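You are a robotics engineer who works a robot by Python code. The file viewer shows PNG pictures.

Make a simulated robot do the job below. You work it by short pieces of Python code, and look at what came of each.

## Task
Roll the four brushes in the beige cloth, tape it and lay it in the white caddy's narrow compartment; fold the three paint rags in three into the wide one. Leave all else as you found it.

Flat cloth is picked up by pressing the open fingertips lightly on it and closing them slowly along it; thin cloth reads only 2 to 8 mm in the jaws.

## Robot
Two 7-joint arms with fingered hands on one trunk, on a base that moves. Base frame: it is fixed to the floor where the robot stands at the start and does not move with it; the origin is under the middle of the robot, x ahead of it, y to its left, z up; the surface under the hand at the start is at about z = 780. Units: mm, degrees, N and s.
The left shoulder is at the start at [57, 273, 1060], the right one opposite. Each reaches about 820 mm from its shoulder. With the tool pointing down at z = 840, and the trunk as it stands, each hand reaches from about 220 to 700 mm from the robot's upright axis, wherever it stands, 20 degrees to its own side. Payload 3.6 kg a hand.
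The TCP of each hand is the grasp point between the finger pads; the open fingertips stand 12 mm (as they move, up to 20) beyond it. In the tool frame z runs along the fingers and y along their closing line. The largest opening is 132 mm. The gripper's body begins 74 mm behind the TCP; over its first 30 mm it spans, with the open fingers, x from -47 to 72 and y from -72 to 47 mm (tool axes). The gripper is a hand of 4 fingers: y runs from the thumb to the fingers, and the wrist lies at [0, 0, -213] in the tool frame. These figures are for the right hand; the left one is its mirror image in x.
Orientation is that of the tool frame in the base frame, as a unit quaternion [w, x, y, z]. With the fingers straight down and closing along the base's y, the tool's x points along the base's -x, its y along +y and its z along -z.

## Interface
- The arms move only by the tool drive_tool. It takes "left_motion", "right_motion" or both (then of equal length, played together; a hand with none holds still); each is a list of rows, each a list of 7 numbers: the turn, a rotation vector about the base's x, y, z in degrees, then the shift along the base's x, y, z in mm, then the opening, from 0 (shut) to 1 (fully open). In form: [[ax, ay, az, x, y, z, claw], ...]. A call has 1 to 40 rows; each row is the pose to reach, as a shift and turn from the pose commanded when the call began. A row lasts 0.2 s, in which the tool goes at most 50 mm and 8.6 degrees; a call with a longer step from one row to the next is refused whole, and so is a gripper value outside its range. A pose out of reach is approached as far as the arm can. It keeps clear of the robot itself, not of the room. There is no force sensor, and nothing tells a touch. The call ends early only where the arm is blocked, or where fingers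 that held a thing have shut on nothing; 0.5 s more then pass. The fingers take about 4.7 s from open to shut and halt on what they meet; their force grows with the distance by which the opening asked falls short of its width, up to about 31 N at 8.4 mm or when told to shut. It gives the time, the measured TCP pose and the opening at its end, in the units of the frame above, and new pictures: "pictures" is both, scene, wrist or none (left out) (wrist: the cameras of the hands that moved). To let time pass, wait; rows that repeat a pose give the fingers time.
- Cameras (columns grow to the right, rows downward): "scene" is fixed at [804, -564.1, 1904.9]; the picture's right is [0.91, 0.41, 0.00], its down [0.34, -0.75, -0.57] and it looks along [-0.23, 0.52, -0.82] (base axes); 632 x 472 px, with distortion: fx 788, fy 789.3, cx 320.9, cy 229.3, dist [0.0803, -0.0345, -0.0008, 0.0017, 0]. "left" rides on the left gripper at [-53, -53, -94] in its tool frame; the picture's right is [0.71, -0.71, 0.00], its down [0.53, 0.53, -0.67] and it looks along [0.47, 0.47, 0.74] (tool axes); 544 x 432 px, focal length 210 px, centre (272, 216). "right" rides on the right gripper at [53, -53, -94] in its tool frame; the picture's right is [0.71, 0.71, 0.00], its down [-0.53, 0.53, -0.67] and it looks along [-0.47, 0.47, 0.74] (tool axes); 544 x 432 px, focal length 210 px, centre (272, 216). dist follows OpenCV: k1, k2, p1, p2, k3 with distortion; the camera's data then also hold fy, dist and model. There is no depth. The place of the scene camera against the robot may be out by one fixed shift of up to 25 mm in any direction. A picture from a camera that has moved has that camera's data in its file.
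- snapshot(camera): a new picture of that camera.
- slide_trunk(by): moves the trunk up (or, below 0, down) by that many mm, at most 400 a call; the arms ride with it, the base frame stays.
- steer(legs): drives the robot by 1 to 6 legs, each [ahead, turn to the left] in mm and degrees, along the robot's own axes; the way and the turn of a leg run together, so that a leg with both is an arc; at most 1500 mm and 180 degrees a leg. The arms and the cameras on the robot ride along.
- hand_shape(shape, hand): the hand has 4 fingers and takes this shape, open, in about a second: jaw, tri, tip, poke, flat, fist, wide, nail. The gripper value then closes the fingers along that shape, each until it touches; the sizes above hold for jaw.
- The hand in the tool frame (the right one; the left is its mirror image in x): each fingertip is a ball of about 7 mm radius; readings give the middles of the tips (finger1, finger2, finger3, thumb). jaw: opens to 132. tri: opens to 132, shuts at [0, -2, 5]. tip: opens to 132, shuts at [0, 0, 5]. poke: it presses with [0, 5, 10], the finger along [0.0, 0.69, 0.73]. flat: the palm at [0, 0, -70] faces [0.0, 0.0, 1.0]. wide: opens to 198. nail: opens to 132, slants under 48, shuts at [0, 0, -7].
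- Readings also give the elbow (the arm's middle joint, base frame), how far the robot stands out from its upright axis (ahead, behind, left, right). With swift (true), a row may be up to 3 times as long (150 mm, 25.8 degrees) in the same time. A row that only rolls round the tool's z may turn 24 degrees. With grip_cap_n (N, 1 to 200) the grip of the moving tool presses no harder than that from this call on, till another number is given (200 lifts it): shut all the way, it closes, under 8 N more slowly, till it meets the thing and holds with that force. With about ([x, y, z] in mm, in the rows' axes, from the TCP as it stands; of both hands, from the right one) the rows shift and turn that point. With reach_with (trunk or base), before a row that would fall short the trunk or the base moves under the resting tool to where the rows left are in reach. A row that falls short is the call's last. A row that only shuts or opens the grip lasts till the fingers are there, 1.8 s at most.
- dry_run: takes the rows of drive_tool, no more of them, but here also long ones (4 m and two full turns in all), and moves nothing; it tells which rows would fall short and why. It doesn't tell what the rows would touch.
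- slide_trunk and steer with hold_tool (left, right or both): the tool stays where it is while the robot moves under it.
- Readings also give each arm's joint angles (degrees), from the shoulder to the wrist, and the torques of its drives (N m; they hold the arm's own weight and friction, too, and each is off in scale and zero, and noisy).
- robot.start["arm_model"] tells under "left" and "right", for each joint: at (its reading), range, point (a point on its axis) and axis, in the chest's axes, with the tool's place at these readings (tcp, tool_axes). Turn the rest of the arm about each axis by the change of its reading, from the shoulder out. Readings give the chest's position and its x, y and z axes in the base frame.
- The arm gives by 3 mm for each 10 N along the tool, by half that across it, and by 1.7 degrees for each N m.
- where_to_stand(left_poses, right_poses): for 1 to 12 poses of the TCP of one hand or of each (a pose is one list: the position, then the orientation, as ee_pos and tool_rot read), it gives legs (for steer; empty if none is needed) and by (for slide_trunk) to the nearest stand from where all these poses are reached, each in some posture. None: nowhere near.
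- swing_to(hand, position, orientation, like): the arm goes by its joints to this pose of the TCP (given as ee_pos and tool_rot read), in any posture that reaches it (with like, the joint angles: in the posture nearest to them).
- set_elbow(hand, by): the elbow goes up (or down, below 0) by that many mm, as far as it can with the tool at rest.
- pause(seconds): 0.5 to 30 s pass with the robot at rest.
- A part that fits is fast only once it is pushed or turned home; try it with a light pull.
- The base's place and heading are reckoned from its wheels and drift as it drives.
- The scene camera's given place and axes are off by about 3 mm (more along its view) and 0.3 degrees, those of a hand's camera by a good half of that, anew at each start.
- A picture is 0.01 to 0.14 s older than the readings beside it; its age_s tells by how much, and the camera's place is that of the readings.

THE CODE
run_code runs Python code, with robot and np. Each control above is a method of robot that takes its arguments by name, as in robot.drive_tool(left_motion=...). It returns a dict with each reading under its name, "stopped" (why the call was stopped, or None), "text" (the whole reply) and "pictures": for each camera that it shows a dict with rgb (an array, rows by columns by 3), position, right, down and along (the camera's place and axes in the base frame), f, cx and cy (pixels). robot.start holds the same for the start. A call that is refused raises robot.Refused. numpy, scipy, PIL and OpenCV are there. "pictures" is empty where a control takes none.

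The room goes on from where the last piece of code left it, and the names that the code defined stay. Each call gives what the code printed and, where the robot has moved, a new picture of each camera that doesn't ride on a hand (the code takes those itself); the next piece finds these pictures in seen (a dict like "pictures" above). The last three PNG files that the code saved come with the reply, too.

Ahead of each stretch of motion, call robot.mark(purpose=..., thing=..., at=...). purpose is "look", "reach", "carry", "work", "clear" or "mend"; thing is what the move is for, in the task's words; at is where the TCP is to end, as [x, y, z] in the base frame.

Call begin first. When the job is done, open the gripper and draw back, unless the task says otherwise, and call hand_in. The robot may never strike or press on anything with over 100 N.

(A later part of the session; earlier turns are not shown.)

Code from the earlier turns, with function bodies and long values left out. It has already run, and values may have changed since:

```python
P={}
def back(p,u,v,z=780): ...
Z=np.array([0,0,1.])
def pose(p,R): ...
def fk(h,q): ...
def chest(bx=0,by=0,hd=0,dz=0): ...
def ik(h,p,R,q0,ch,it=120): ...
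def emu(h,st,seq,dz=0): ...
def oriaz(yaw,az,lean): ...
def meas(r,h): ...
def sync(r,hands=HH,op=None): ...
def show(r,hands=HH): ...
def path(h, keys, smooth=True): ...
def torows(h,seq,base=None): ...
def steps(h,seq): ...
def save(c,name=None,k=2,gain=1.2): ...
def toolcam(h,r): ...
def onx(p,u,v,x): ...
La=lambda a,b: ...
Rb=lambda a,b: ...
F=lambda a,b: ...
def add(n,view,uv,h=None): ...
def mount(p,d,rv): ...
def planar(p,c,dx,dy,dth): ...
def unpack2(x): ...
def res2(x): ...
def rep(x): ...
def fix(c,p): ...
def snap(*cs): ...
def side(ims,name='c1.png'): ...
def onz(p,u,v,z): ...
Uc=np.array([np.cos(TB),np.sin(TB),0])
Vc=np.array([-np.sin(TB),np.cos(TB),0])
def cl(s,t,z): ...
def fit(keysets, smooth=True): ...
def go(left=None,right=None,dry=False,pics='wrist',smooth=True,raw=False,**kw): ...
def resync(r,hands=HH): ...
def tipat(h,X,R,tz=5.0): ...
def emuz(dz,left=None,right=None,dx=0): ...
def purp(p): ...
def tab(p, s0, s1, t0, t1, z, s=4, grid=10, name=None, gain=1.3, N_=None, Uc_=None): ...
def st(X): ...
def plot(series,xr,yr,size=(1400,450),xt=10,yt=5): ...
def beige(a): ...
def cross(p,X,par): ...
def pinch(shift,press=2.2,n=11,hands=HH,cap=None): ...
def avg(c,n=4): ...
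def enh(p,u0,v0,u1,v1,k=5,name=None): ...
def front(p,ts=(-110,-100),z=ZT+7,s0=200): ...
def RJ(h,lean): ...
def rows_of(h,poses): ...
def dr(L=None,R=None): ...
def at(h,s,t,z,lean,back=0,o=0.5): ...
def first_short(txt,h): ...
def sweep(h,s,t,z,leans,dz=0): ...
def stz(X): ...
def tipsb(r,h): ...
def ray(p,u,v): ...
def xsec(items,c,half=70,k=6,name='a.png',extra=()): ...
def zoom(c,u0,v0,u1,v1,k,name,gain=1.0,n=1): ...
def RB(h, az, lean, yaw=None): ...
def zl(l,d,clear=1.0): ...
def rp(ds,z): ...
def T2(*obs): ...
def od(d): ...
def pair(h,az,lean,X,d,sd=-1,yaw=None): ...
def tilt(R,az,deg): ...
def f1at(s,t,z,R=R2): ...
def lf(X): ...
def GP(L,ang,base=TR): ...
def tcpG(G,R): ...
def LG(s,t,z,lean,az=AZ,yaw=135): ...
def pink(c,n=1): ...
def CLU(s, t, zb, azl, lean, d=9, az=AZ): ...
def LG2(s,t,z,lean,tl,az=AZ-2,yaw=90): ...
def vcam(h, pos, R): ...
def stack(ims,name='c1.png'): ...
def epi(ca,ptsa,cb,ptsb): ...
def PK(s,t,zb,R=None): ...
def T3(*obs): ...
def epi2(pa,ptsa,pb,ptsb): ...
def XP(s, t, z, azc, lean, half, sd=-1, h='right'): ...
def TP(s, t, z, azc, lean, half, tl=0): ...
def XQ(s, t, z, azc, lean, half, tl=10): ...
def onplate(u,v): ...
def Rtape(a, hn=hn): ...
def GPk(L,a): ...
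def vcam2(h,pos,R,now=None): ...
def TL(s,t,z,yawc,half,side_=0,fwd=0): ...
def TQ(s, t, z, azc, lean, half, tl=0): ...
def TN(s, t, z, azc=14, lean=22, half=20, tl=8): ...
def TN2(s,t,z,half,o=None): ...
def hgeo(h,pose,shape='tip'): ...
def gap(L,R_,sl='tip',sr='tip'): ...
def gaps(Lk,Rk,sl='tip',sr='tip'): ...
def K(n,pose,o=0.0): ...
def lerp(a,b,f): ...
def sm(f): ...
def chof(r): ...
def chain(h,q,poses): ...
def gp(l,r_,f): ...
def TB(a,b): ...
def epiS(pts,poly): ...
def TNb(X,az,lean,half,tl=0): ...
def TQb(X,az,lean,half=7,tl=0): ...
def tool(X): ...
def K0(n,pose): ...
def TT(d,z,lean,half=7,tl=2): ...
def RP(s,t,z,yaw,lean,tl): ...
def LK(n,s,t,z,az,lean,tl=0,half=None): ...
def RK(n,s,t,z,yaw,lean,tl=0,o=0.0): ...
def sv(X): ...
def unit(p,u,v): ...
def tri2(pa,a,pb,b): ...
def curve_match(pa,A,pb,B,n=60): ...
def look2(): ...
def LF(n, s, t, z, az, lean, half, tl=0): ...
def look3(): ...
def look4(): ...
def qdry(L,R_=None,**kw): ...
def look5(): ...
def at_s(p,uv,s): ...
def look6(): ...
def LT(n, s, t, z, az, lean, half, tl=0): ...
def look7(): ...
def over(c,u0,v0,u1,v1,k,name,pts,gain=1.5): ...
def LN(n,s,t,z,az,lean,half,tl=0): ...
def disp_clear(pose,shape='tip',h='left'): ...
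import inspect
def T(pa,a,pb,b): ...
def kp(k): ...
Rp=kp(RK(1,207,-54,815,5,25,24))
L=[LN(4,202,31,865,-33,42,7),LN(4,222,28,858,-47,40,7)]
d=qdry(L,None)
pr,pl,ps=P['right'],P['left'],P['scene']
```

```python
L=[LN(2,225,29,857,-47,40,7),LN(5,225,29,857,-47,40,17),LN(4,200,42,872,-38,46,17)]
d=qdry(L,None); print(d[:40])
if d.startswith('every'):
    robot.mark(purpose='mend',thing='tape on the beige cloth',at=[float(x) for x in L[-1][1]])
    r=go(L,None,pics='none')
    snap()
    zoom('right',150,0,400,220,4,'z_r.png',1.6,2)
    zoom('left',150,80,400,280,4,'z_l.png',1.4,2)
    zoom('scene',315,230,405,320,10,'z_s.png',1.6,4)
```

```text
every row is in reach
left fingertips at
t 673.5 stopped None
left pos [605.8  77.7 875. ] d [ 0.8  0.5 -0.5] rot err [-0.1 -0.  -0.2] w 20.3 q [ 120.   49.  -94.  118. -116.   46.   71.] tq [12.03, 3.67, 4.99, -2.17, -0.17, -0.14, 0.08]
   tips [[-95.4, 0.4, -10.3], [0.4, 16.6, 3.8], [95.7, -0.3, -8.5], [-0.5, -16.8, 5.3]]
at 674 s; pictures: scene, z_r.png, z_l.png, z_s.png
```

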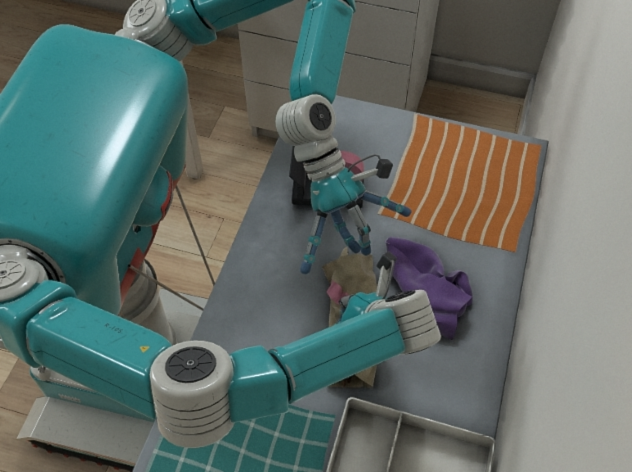

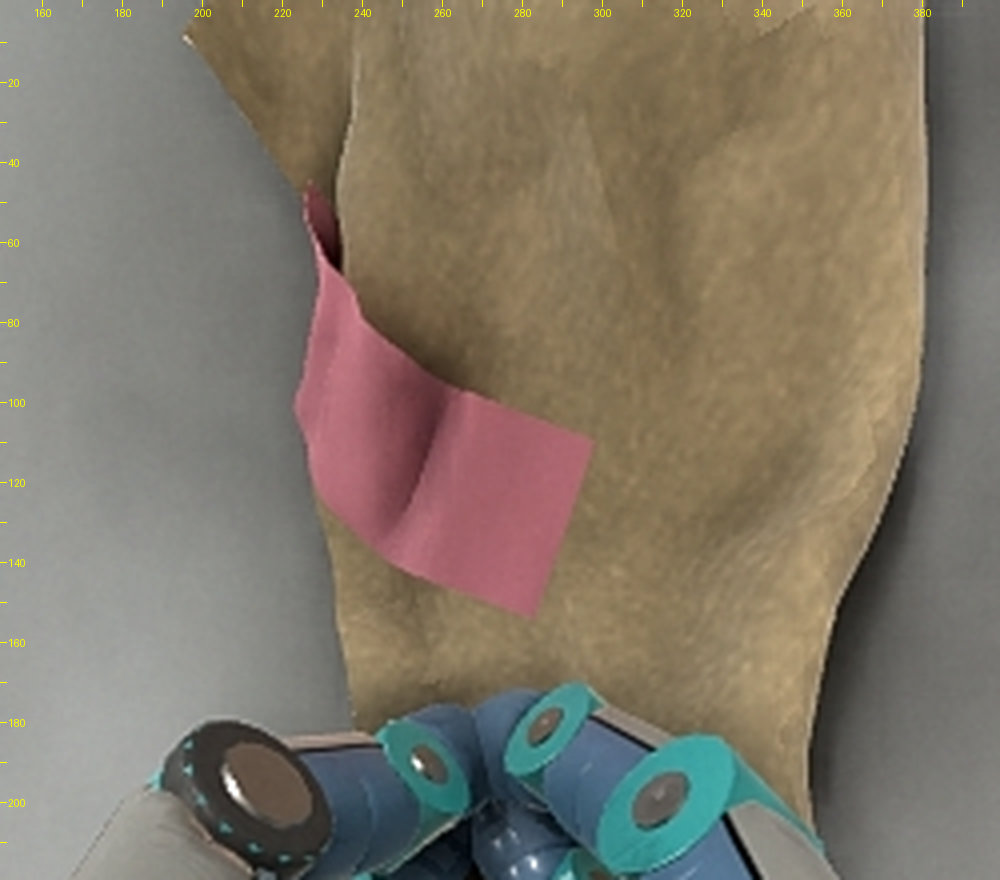

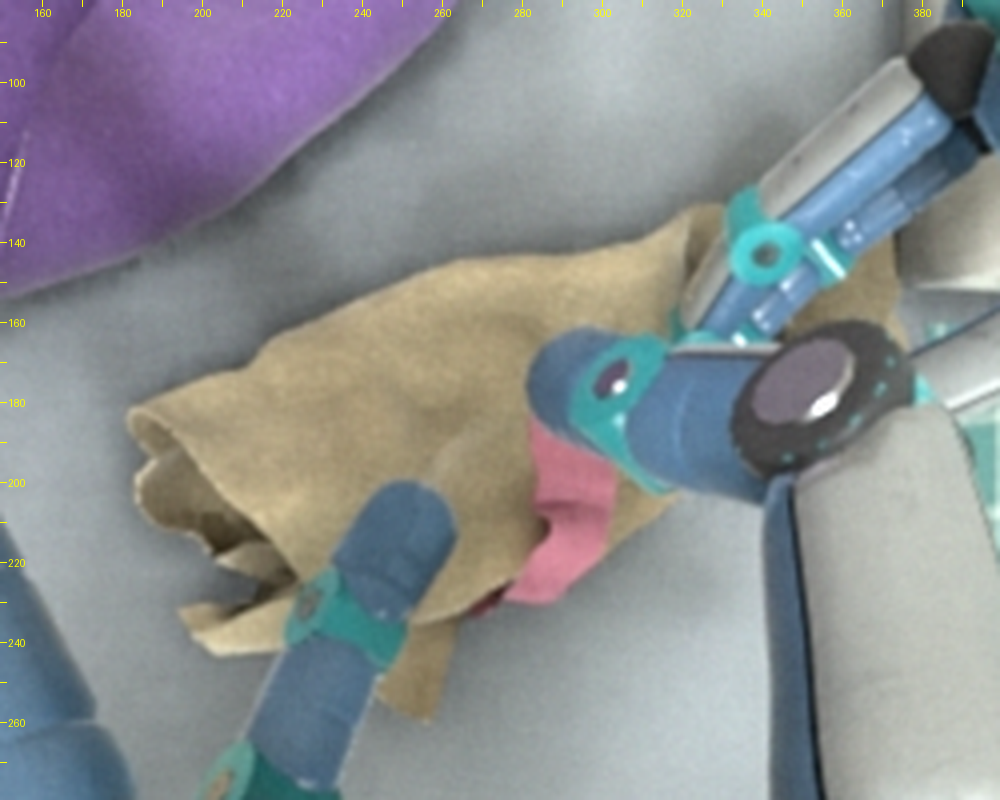

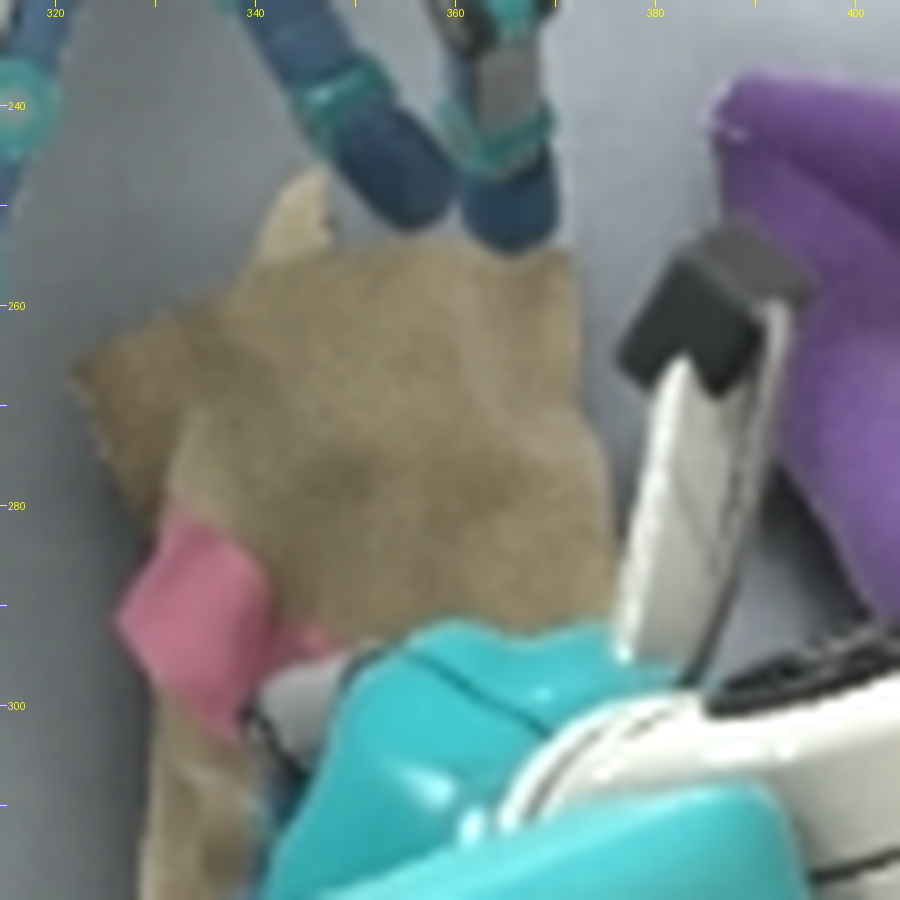

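```python
snap(); pr,pl,ps=P['right'],P['left'],P['scene']
zoom('right',185,0,310,165,6,'z_r.png',1.6,8)
zoom('left',235,175,325,265,11,'z_l.png',1.3,8)
zoom('scene',318,260,362,312,18,'z_s.png',1.6,8)
```

```text
at 674 s; pictures: z_r.png, z_l.png, z_s.png
```

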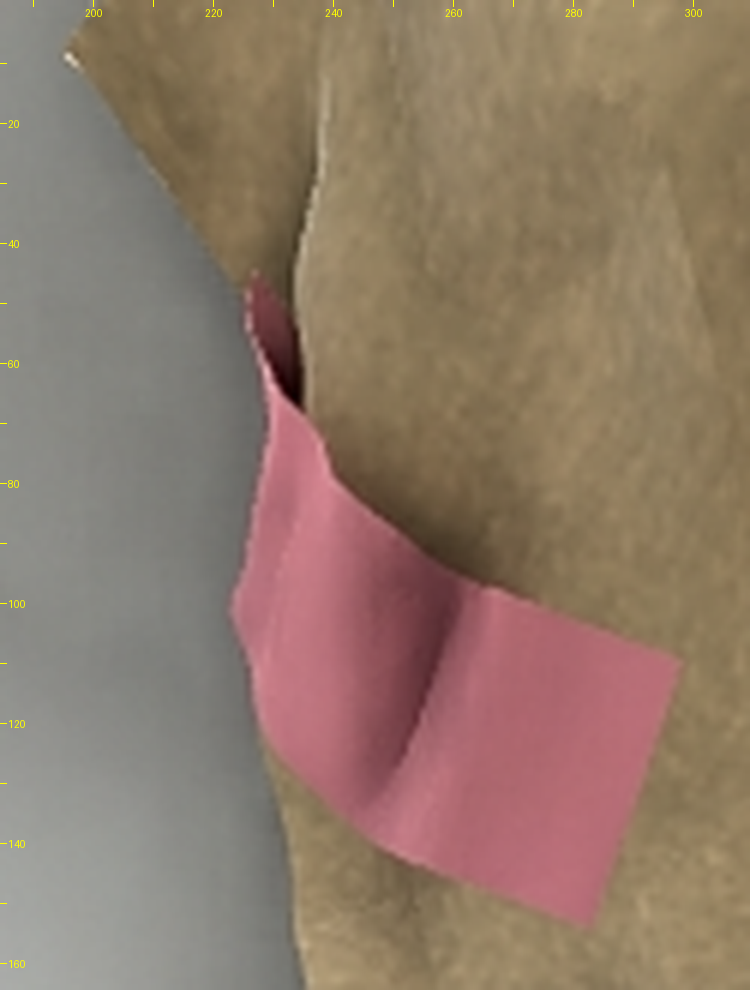

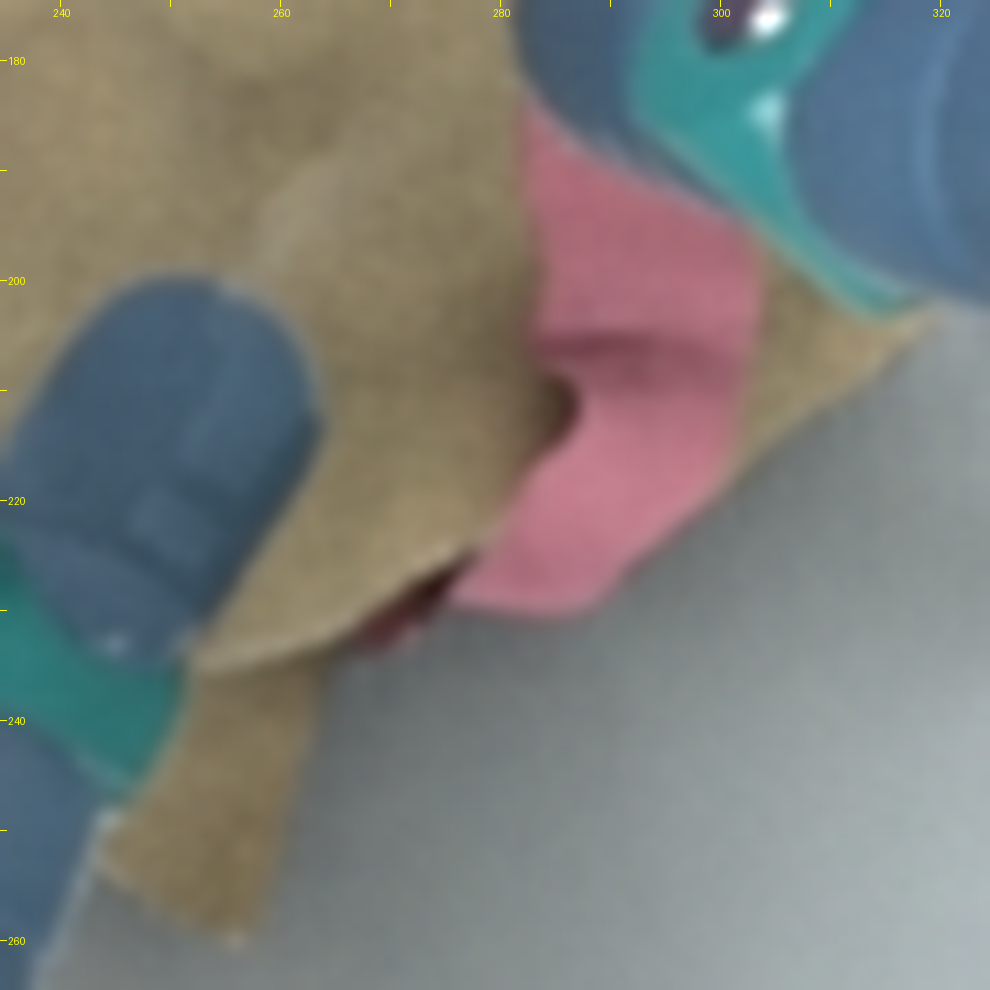

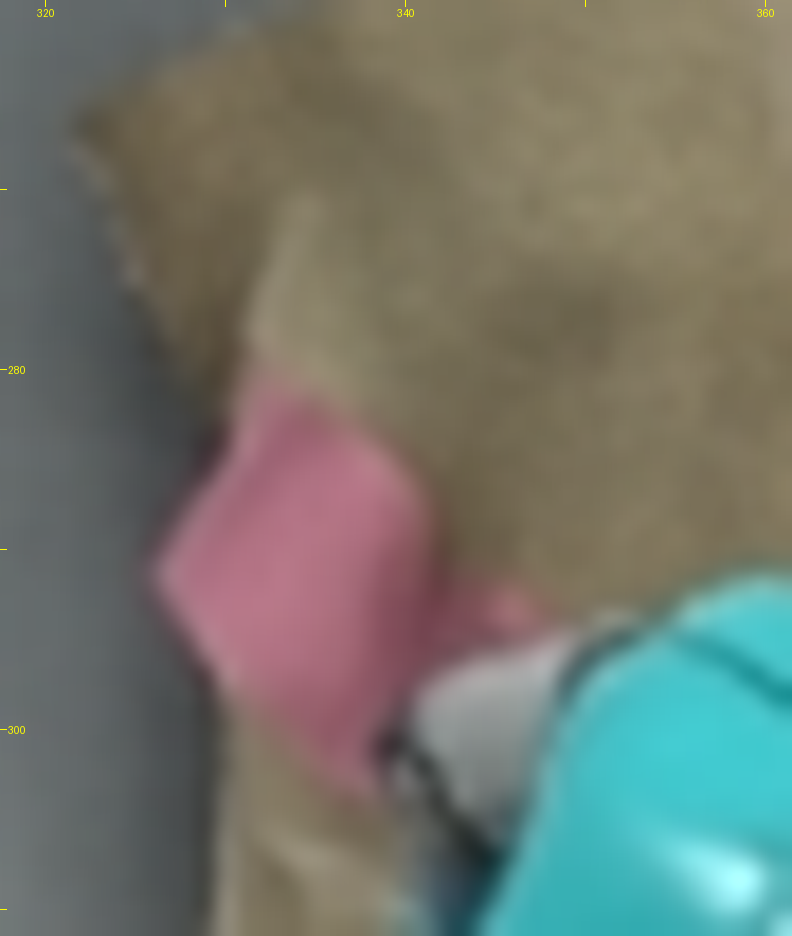

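```python
print('corner',T(pr,(196,8),pl,(256,260.5)),T(pr,(196,8),ps,(322,266.5)))
for uv in [(264,234),(267,234.5),(270,233.5)]:
    print('A',uv,T(pr,(227,45),pl,uv))
print('leftedge ridge',T(pr,(228.5,63),pl,(275,229)),T(pr,(228.5,63),ps,(332,280.5)))
print('outer',T(pr,(223,101),pl,(287,230)),T(pr,(223,101),ps,(326.3,291.3)),T(ps,(326.3,291.3),pl,(287,230)))
print('hump',T(pr,(240,79),pl,(287,212)),T(pr,(240,79),ps,(340,286)),T(pr,(245,85),pl,(287,212)))
print('valley',T(pr,(263,97),pl,(283,205)))
print('right edge hem',T(pr,(229,124),pl,(300,218)),T(pr,(229,124),ps,(330,298)))
print('root',np.round(sv(back(pr,298,110,810))),np.round(sv(back(pr,283,154,810))))
print('tail ridge',T(pr,(234,45),pl,(268,230)),T(pr,(238,15),pl,(255,235)))
```

```text
corner (array([141.9,  28.2, 814.9]), np.float64(3.8)) (array([142.6,  25.9, 817.6]), np.float64(1.1))
A (264, 234) (array([162.7,  16.2, 811.8]), np.float64(6.1))
A (267, 234.5) (array([163.2,  15.1, 814. ]), np.float64(3.9))
A (270, 233.5) (array([164.9,  14. , 817. ]), np.float64(2.8))
leftedge ridge (array([167.3,   7.2, 815.8]), np.float64(4.4)) (array([165.5,   6. , 816.3]), np.float64(0.8))
outer (array([163.1, -10. , 810.1]), np.float64(4.2)) (array([161.1, -11.6, 809.4]), np.float64(1.9)) (array([162.6, -11. , 806.3]), np.float64(2.7))
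hump (array([182.7,  -0.3, 825.9]), np.float64(5.2)) (array([180.8,  -2.8, 824.3]), np.float64(4.5)) (array([182.8,  -2. , 822.5]), np.float64(3.6))
valley (array([188.6,  -4.1, 813.1]), np.float64(3.5))
right edge hem (array([174.6, -20.8, 817.6]), np.float64(4.1)) (array([170.3, -22.9, 812.4]), np.float64(3.1))
root [206.  -6. 810.] [204. -29. 810.]
tail ridge (array([167.9,  15. , 815.5]), np.float64(3.0)) (array([165.4,  27.6, 813.4]), np.float64(1.8))
at 674 s; pictures: none, as the robot has not moved
```

```python
L=[LN(4,150,34,858,-24,50,16),LN(3,126,26,826,-14,50,16),LN(2,134,24,816.5,-12,50,16),LN(3,152,24,815,-12,50,16)]
print([np.round(gap(kp(k),Rp,'tip','jaw')[0]) for k in L], [np.round(disp_clear(kp(k))) for k in L])
d=qdry(L,None); print(d[:200])
```

```text
[np.float64(68.0), np.float64(77.0), np.float64(71.0), np.float64(60.0)] [array([21., 54.]), array([23., 22.]), array([24., 13.]), array([24., 11.])]
every row is in reach
left fingertips at the last pose, as now bent (base frame): [[561.0, 149.0, 824.0], [552.0, 53.0, 801.0], [543.0, -42.0, 823.0], [574.0, 51.0, 827.0]]
at 674 s; pictures: scene
```

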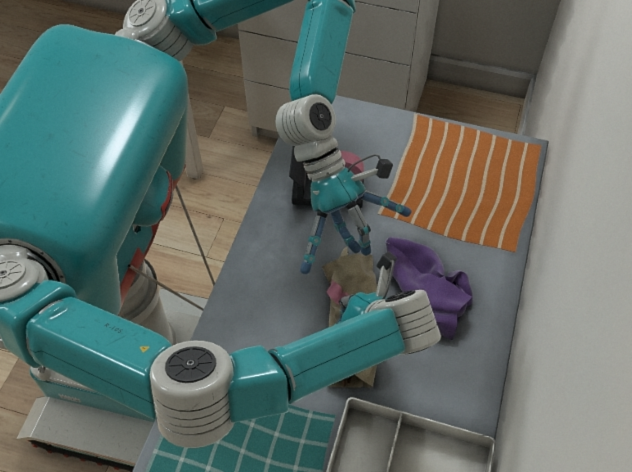

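```python
from scipy.spatial.transform import Rotation as Rot
for h in [7,12,16,25]:
    k=LN(1,200,0,850,0,50,h); print(h,k[3],np.round(k[2].inv().apply(cl(200,0,850)-k[1]),1))
def RN(n,s,t,z,az,lean,half,tl=0,top=False):
    a=-np.cos(np.radians(az))*Uc-np.sin(np.radians(az))*Vc
    l=np.radians(lean); zt=-(np.sin(l)*a+np.cos(l)*Z); u=-np.cos(l)*a+np.sin(l)*Z
    y=-u if top else u; x=np.cross(y,zt)
    R_=Rot.from_matrix(np.c_[x,y,zt]); R_=Rot.from_rotvec(np.radians(tl)*u)*R_
    k=LN(1,200,0,850,0,50,half); off=k[2].inv().apply(cl(200,0,850)-k[1])
    return (n,cl(s,t,z)-R_.apply([0,0,off[2]]),R_,k[3])
print(Uc,Vc)
res=[]
for laz in [-60,-75,-90,-105]:
  for ll in [25,35,45]:
    for ltl in [0]:
      Lp=kp(LN(1,222,28,858,laz,ll,7,ltl))
      row=[]
      for raz in [15,30,45,60,75]:
        row.append([int(gap(Lp,kp(RN(1,200,0,849,raz,50,14,0,top)),'tip','tip')[0]) for top in (False,True)])
      print(laz,ll,row)
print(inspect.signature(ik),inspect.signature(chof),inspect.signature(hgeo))
```

```text
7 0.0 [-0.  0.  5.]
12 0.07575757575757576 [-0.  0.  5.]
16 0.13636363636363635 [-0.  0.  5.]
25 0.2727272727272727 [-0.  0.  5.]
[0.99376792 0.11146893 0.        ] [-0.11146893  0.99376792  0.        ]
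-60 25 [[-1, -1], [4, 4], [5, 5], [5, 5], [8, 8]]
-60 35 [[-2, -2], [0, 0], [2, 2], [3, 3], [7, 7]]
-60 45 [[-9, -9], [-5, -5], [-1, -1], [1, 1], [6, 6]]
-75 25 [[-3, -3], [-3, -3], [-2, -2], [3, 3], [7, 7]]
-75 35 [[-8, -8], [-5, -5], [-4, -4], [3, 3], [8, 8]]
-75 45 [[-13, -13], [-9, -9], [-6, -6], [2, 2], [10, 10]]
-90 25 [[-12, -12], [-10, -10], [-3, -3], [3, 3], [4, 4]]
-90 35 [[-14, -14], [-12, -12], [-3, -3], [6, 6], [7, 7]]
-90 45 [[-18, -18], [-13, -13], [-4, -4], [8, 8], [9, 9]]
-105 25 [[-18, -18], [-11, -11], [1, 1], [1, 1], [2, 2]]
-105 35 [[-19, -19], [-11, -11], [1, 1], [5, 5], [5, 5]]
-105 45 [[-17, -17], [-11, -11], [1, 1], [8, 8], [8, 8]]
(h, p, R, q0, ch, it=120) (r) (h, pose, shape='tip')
at 674 s; pictures: none, as the robot has not moved
```

```python
for a in [(225,30,858,0,25,0),(225,30,858,0,32,0),(225,30,858,0,32,15),(225,30,858,-20,32,0),(225,30,858,20,32,0),(232,28,855,0,38,0)]:
    Rq=kp(RK(1,*a))
    print(a,[int(gap(kp(LN(1,200,1,849,az,lean,14)),Rq,'tip','jaw')[0]) for az in (10,0,-15) for lean in (50,62)])
Lpark=LN(1,150,190,960,-25,45,16)
print(disp_clear(kp(Lpark)))
for a in [(158,27,818,0,-45,0),(158,27,818,0,-40,0),(158,27,818,0,-35,0),(158,27,818,0,-45,10)]:
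    k=RK(1,*a,0.14)
    print(a,int(gap(kp(Lpark),kp(k),'tip','jaw')[0]),qdry([LN(8,150,190,960,-25,45,16),LN(8,150,190,960,-25,45,16)],[RK(6,190,-30,870,3,0,10,0.1),RK(10,*a,0.14)])[:330])
```

```text
(225, 30, 858, 0, 25, 0) [-4, 1, -3, 1, -3, 1]
(225, 30, 858, 0, 32, 0) [-1, 3, -1, 3, 0, 3]
(225, 30, 858, 0, 32, 15) [-4, 0, -4, 0, -3, 0]
(225, 30, 858, -20, 32, 0) [-5, 1, -5, 0, -5, 0]
(225, 30, 858, 20, 32, 0) [3, 7, 3, 7, 4, 8]
(232, 28, 855, 0, 38, 0) [5, 9, 5, 9, 6, 10]
(np.float64(61.4), np.float64(157.9))
(158, 27, 818, 0, -45, 0) 52 every row is in reach
left fingertips at the last pose, as now bent (base frame): [[563.0, 311.0, 970.0], [531.0, 221.0, 947.0], [502.0, 129.0, 969.0], [554.0, 213.0, 971.0]]
right fingertips at the last pose, as now bent (base frame): [[576.0, 61.0, 816.0], [575.0, 53.0, 817.0], [570.0, 52.0, 811.0], [569.0, 59.0, 812.0]]
(158, 27, 818, 0, -40, 0) 43 every row is in reach
left fingertips at the last pose, as now bent (base frame): [[563.0, 311.0, 970.0], [531.0, 221.0, 947.0], [502.0, 129.0, 969.0], [554.0, 213.0, 971.0]]
right fingertips at the last pose, as now bent (base frame): [[576.0, 61.0, 816.0], [575.0, 53.0, 816.0], [569.0, 52.0, 811.0], [568.0, 59.0, 812.0]]
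(158, 27, 818, 0, -35, 0) 35 every row is in reach
left fingertips at the last pose, as now bent (base frame): [[563.0, 311.0, 970.0], [531.0, 221.0, 947.0], [502.0, 129.0, 969.0], [554.0, 213.0, 971.0]]
right fingertips at the last pose, as now bent (base frame): [[575.0, 61.0, 815.0], [575.0, 53.0, 815.0], [569.0, 52.0, 811.0], [568.0, 59.0, 812.0]]
(158, 27, 818, 0, -45, 10) 46 every row is in reach
left fingertips at the last pose, as now bent (base frame): [[563.0, 311.0, 970.0], [531.0, 221.0, 947.0], [502.0, 129.0, 969.0], [554.0, 213.0, 971.0]]
right fingertips at the last pose, as now bent (base frame): [[576.0, 61.0, 817.0], [575.0, 53.0, 816.0], [570.0, 53.0, 810.0], [569.0, 60.0, 813.0]]
at 674 s; pictures: scene
```

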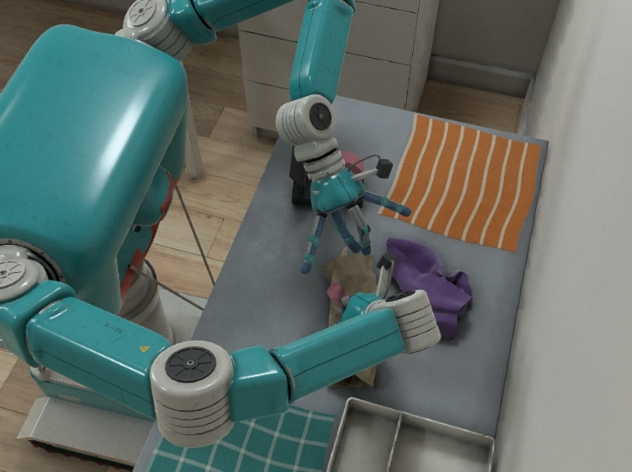

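```python
Lq=[kp(LN(1,200,1,849,az,58,13)) for az in (10,-10)]
for lean in [30,40,50]:
  for tl in [0,-15,-30]:
    print(lean,tl,[[int(gap(l,kp(RK(1,225,30,858,yaw,lean,tl)),'tip','jaw')[0]) for l in Lq] for yaw in (-45,-20,0,20,45)])
print(gap(Lq[0],kp(RK(1,225,30,858,0,40,-15)),'tip','jaw'))
for a in [(225,30,858,20,40,-15),(225,30,858,0,40,-15),(225,30,858,20,35,-25),(225,30,858,20,45,0)]:
    print(a,qdry([LN(8,150,190,960,-25,45,16),LN(8,150,190,960,-25,45,16)],[RK(6,215,-10,870,3,25,10,0.1),RK(10,*a)])[:200])
```

```text
30 0 [[-2, -5], [0, -1], [2, 2], [6, 6], [10, 11]]
30 -15 [[5, 6], [7, 6], [6, 6], [8, 8], [10, 12]]
30 -30 [[7, 8], [12, 13], [10, 11], [9, 6], [10, 0]]
40 0 [[-1, -2], [2, 1], [5, 5], [8, 9], [11, 12]]
40 -15 [[4, 5], [8, 8], [9, 9], [9, 11], [10, 12]]
40 -30 [[5, 6], [11, 12], [10, 12], [10, 10], [11, 1]]
50 0 [[0, 0], [4, 4], [7, 8], [9, 11], [11, 12]]
50 -15 [[4, 4], [10, 10], [10, 11], [10, 11], [11, 12]]
50 -30 [[4, 4], [10, 12], [11, 13], [10, 12], [11, 3]]
(9.2, array([204.,   2., 868.]), array([221.,  22., 874.]))
(225, 30, 858, 20, 40, -15) right hand would fall short: row 11, 12, 13, 14, 15, 16 (row 11: joint 6 at its end (1 is at the shoulder); short by 7.0 mm and 5.0 degrees; no clear posture reaches the last pose from here; it does w
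(225, 30, 858, 0, 40, -15) right hand would fall short: row 11, 12, 13, 14, 15, 16 (row 11: joint 6 at its end (1 is at the shoulder); short by 5.0 mm and 3.0 degrees; no clear posture reaches the last pose from here; it does w
(225, 30, 858, 20, 35, -25) right hand would fall short: row 11, 12, 13, 14, 15, 16 (row 11: joint 6 at its end (1 is at the shoulder); short by 5.0 mm and 5.0 degrees; no clear posture reaches the last pose from here; it does w
(225, 30, 858, 20, 45, 0) right hand would fall short: row 10, 11, 12, 13, 14, 15, 16 (row 10: joint 6 at its end (1 is at the shoulder); short by 3.0 mm and 2.0 degrees; no clear posture reaches the last pose from here; it do
at 674 s; pictures: scene
```

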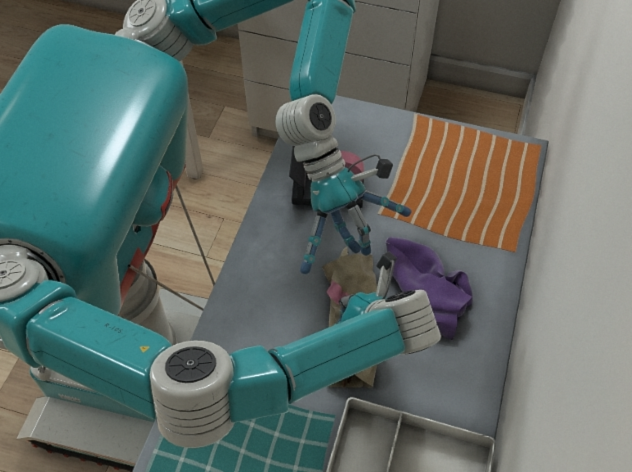

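```python
L=[LN(4,150,34,858,-24,50,16),LN(3,126,26,826,-14,50,16),LN(2,134,24,816.5,-12,50,16),LN(3,152,24,815,-12,50,16)]
R=[RK(3,210,-57,838,5,25,24),RK(5,228,-104,840,5,25,24),RK(4,228,-106,819,5,25,24)]
d=qdry(L,R); print(d[:40])
if d.startswith('every'):
    robot.mark(purpose='mend',thing='tape on the beige cloth',at=[float(x) for x in L[-1][1]])
    r=go(L,R,pics='none')
    snap()
    zoom('right',130,0,420,260,3,'z_r.png',1.6,2)
    zoom('left',180,100,400,280,4,'z_l.png',1.4,2)
    zoom('scene',300,230,410,400,6,'z_s.png',1.6,4)
```

```text
every row is in reach
left fingertips at
t 676.5 stopped None
left pos [559.   53.  817.5] d [ 0.4  0.5 -0.7] rot err [ 0.   0.2 -0.4] w 18.3 q [ 119.   30.  -94.  124. -131.   80.  115.] tq [11.35, 4.37, 4.71, -1.6, -0.3, 0.16, 0.1]
   tips [[-95.4, 0.4, -10.3], [0.1, 16.3, 4.6], [95.7, -0.3, -8.5], [0.3, -16.6, 4.5]]
right pos [652.4 -68.1 819.9] d [0.  0.5 0.9] rot err [0.1 0.  0. ] w 0.0 q [105.  48. -94.  65. 142. -91.  72.] tq [18.79, 5.46, 3.6, -1.02, 0.3, -0.01, 0.07]
   tips [[6.5, -0.4, 6.1], [-0.1, 4.4, 6.1], [-7.1, -0.7, 6.0], [0.2, -5.2, 4.4]]
at 676 s; pictures: scene, z_r.png, z_l.png, z_s.png
```

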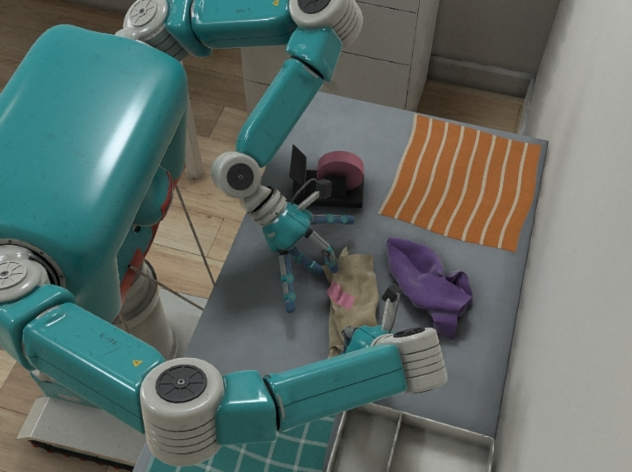

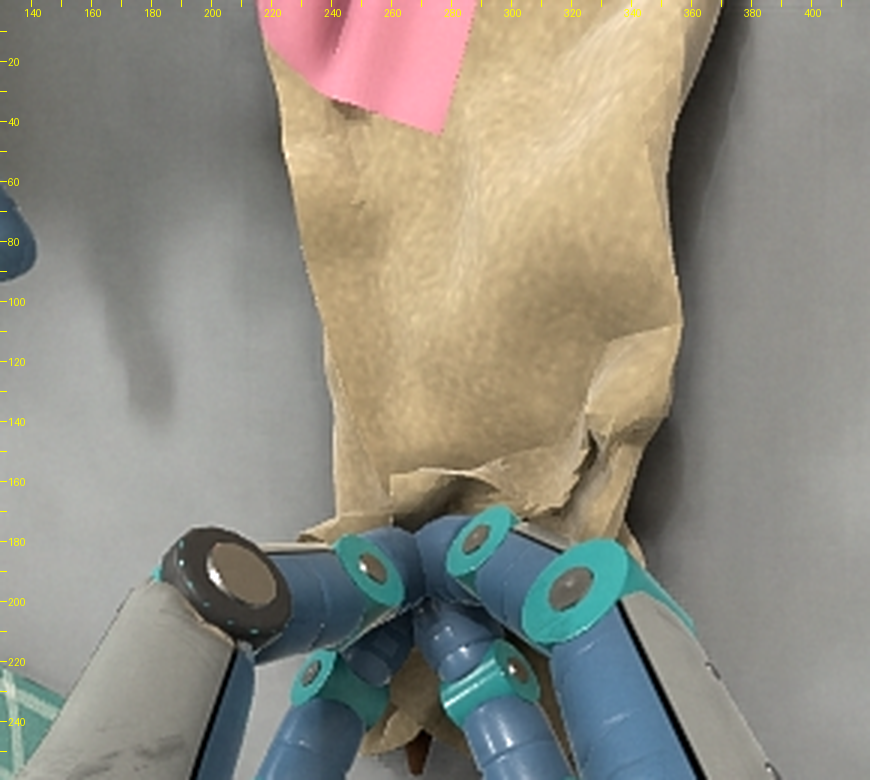

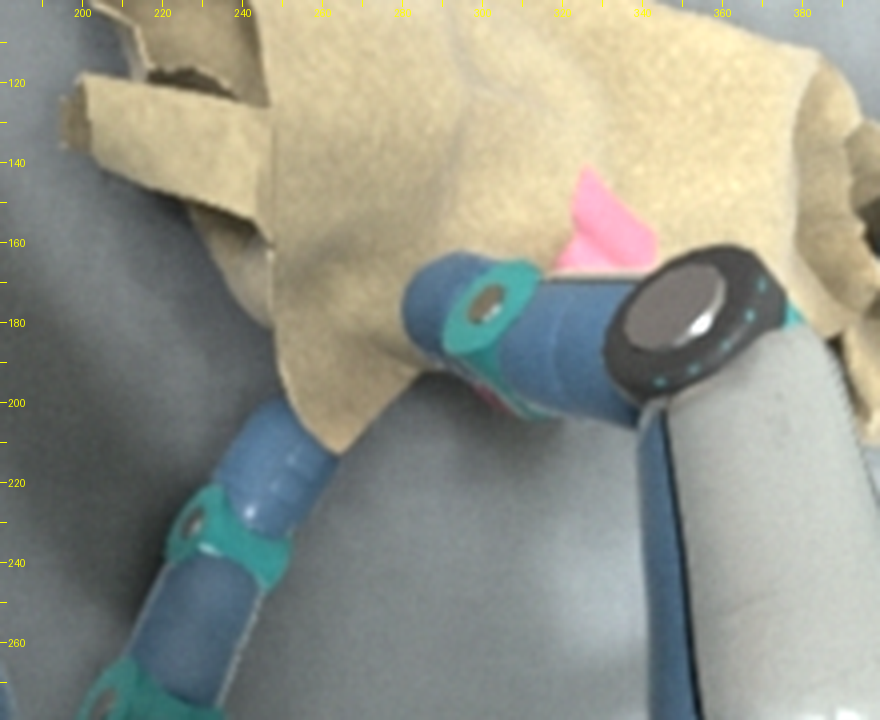

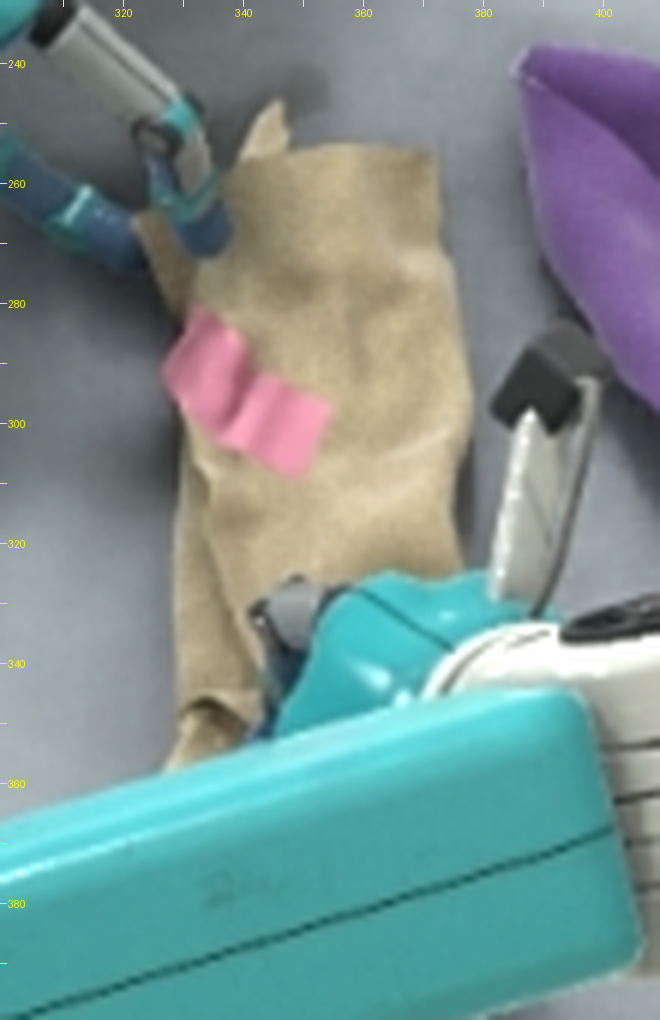

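```python
L=[LN(2,152,24,815,-12,50,7),LN(2,152,24,815,-12,50,7)]
R=[RK(2,228,-106,814,5,25,24),RK(2,228,-106,814,5,25,24)]
robot.mark(purpose='mend',thing='tape on the beige cloth',at=[float(x) for x in cl(272,28,842)])
r=go(L,R,pics='none',grip_cap_n=15)
tp=np.array(r['left']['fingertips']) if 'left' in r and isinstance(r['left'],dict) and 'fingertips' in r['left'] else None
print(r.keys())
```

```text
t 677.8 stopped None
left pos [559.1  53.1 817.8] d [ 0.5  0.6 -0.4] rot err [-0.   0.1 -0.3] w 0.0 q [ 119.   30.  -94.  124. -131.   80.  115.] tq [11.99, 3.79, 4.27, -1.42, -0.36, 0.27, 0.14]
   tips [[-95.4, 0.4, -10.3], [-0.6, 6.6, 10.2], [93.7, 0.0, -8.2], [0.5, -4.5, 6.5]]
right pos [652.7 -68.7 814.9] d [ 0.3 -0.1  0.9] rot err [0.1 0.  0. ] w 0.0 q [105.  48. -94.  65. 141. -91.  71.] tq [18.87, 5.67, 3.17, -1.1, 0.32, -0.09, 0.02]
   tips [[5.8, 0.3, 7.4], [0.2, 4.9, 5.7], [-7.1, -0.7, 6.0], [0.2, -3.7, 5.0]]
dict_keys(['stopped', 'text', 't', 'left_ee_pos', 'left_tool_rot', 'left_width', 'left_shape', 'left_fingertips', 'left_joint angles', 'left_joint torques', 'left_elbow', 'right_ee_pos', 'right_tool_rot', 'right_width', 'right_shape', 'right_fingertips', 'right_joint angles', 'right_joint torques', 'right_elbow', "left joints allow a turn about the tool's z of", "right joints allow a turn about the tool's z of", 'trunk travel left (down, up)', 'robot x, y, heading', 'stands out', 'chest position', 'chest axes', 'pictures'])
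at 678 s; pictures: scene
```

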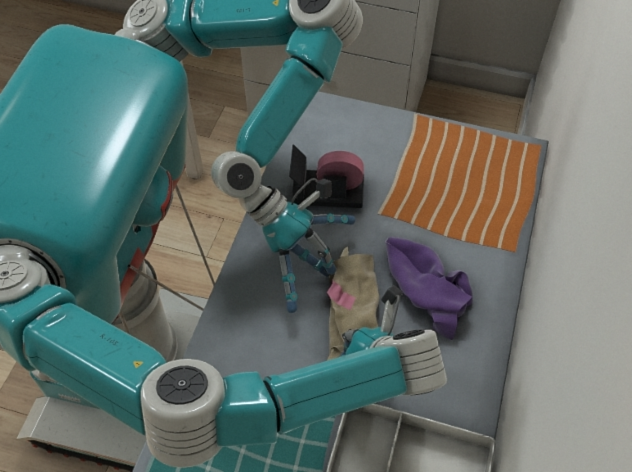

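```python
L=[LN(3,163,26,845,-14,48,7),LN(3,195,28,867,-20,42,7),LN(3,235,29,866,-28,35,7),LN(4,272,28,842,-35,30,7)]
R=[RK(2,228,-106,810,5,25,24),RK(11,228,-106,810,5,25,24)]
print([int(gap(kp(k),kp(R[0]),'tip','jaw')[0]) for k in L])
d=qdry(L,R); print(d[:140])
if d.startswith('every'):
    r=go(L,R,pics='none')
    snap()
    zoom('right',130,0,460,260,3,'z_r.png',1.6,2)
    zoom('left',150,80,420,300,4,'z_l.png',1.4,2)
    zoom('scene',315,220,435,370,7,'z_s.png',1.6,4)
```

```text
[73, 56, 44, 44]
every row is in reach
left fingertips at the last pose, as now bent (base frame): [[718.0, 137.0, 842.0], [679.0, 71.0, 834.0], [645.0, 3.0,
t 682.7 stopped None
left pos [680.3  70.7 845.7] d [ 1.3  0.1 -0.6] rot err [-0.1  0.1 -0.1] w 0.0 q [114.  35. -88.  86. -90.  58.  41.] tq [14.43, 4.46, 5.56, -1.83, -0.05, -0.25, 0.17]
   tips [[-76.0, 0.5, 4.2], [0.2, 6.5, 10.3], [75.6, -0.5, 3.5], [-0.1, -3.7, 7.4]]
right pos [652.9 -68.4 810.6] d [0.5 0.2 0.6] rot err [0.1 0.  0. ] w 0.0 q [104.  48. -94.  65. 141. -90.  71.] tq [18.69, 5.6, 3.41, -0.66, 0.31, -0.05, 0.02]
   tips [[5.8, 0.3, 7.4], [0.2, 4.9, 5.7], [-7.1, -0.7, 6.0], [0.2, -3.7, 5.0]]
at 683 s; pictures: scene, z_r.png, z_l.png, z_s.png
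```

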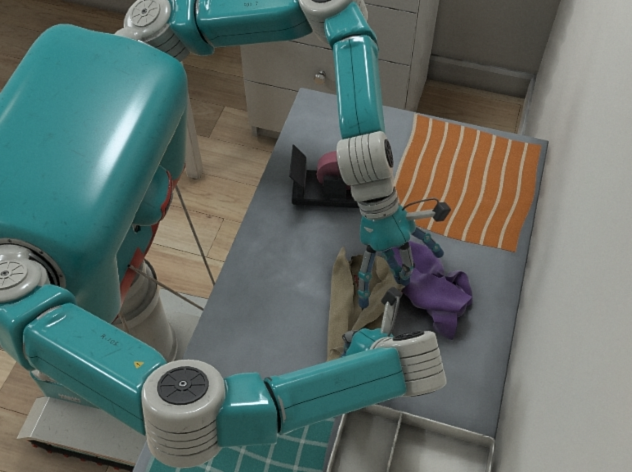

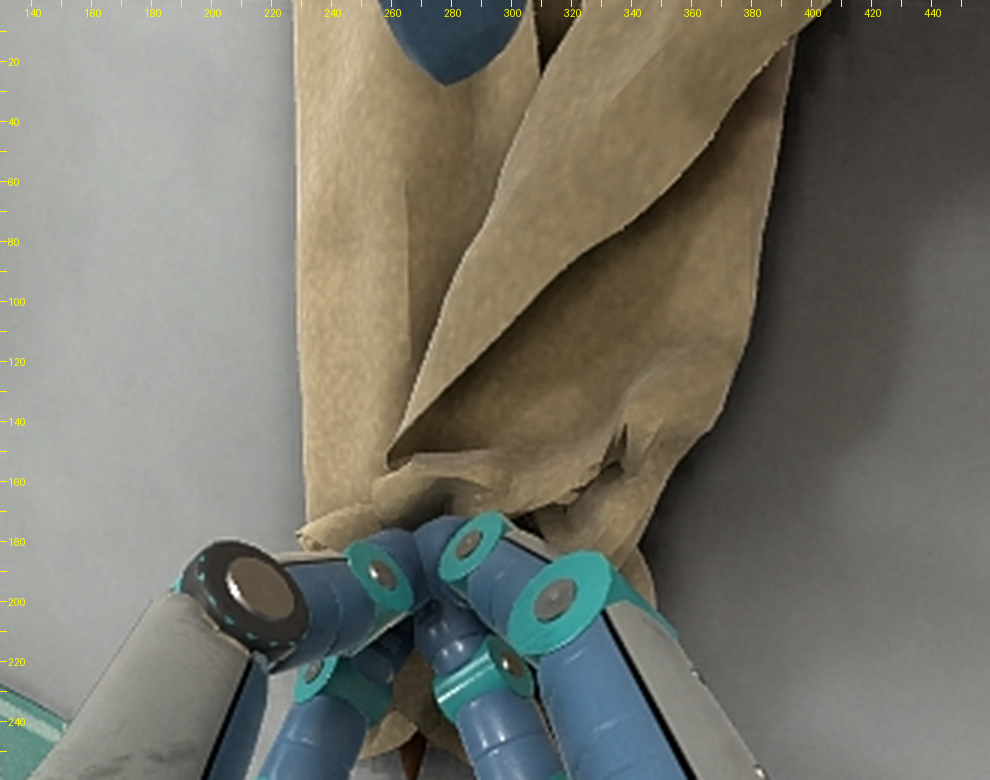

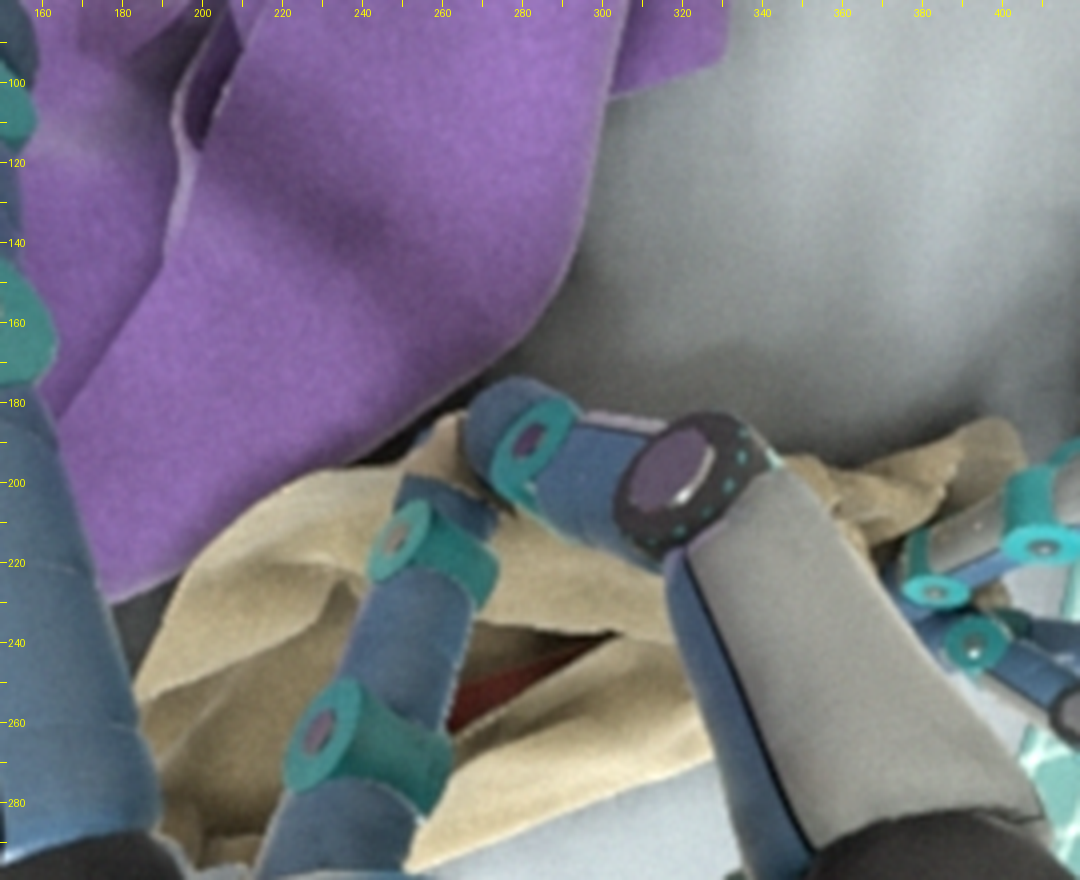

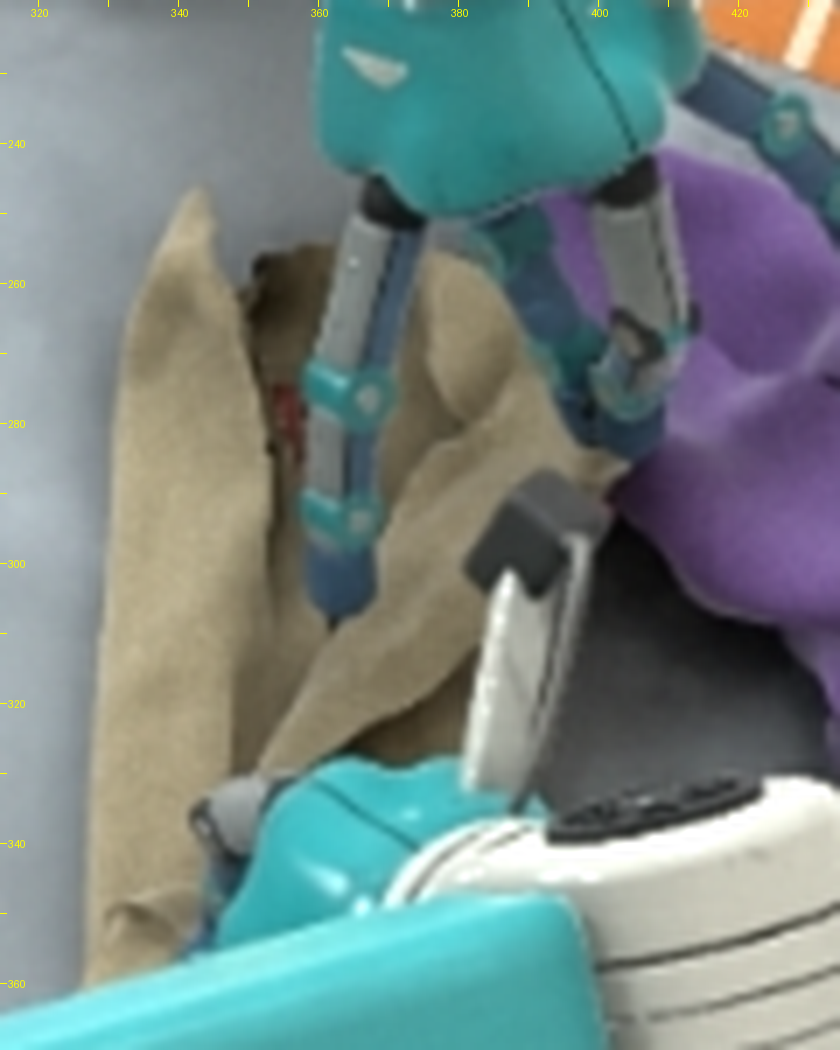

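```python
def LJ(n,s,t,z,yaw,fwd,left,o=0.0):
    # left jaw-45, camera far at yaw 0; fwd>0 wrist far, left>0 wrist left
    a=np.radians(180-45+yaw); y=np.cos(a)*Uc+np.sin(a)*Vc; zt=-Z; x=np.cross(y,zt)
    R0=Rot.from_matrix(np.c_[x,y,zt])
    w=np.tan(np.radians(fwd))*Uc+np.tan(np.radians(left))*Vc+Z; w/=np.linalg.norm(w)
    ax=np.cross(Z,w); an=np.arccos(w[2]); Rt=Rot.from_rotvec(ax/np.linalg.norm(ax)*an) if an>1e-6 else Rot.identity()
    return (n,cl(s,t,z),Rt*R0,o)
k=LJ(1,172,-18,812,0,0,0); print('cam',np.round(sv(k[1]+k[2].apply([-53,-53,-94]))))
for (rs,ls,t) in [(150,172,-18),(166,188,-66)]:
  for fwd,left in [(0,0),(10,0),(20,0),(10,25),(20,25),(15,40)]:
    Lp=kp(LJ(1,ls,t,812,0,fwd,left))
    print(t,fwd,left,[int(gap(Lp,kp(RN(1,rs,t,803,az,ln,9)),'jaw','tip')[0]) for az,ln in [(0,45),(0,55),(20,45),(20,55),(40,50),(40,60)]])
```

```text
cam [247. -18. 906.]
-18 0 0 [-5, -4, -6, -4, -6, -6]
-18 10 0 [-4, -3, -6, -4, -5, -3]
-18 20 0 [-4, -3, -5, -3, -4, -2]
-18 10 25 [-15, -6, -16, -8, -15, -7]
-18 20 25 [-8, -4, -8, -4, -6, -3]
-18 15 40 [-13, -7, -13, -7, -10, -6]
-66 0 0 [-5, -4, -6, -4, -6, -6]
-66 10 0 [-4, -3, -6, -4, -5, -3]
-66 20 0 [-4, -3, -5, -3, -4, -2]
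-66 10 25 [-15, -6, -16, -8, -15, -7]
-66 20 25 [-8, -4, -8, -4, -6, -3]
-66 15 40 [-13, -7, -13, -7, -10, -6]
at 683 s; pictures: none, as the robot has not moved
```

```python
r0=r
ch=chof(r0); qL=np.array(r0['left_joint angles']); qR=np.array(r0['right_joint angles'])
out=ik('right',*kp(RK(1,228,-106,810,5,25,24))[:2],qR,ch); print(out)
```

```text
(array([103.90621477,  47.96810678, -93.9856665 ,  65.29375016, 141.06606004, -90.0622001 ,  71.1315988 ]), 0.0079049561410224, array([ 537.01012225, -312.96709173, 1025.23478056]))
at 683 s; pictures: none, as the robot has not moved
```

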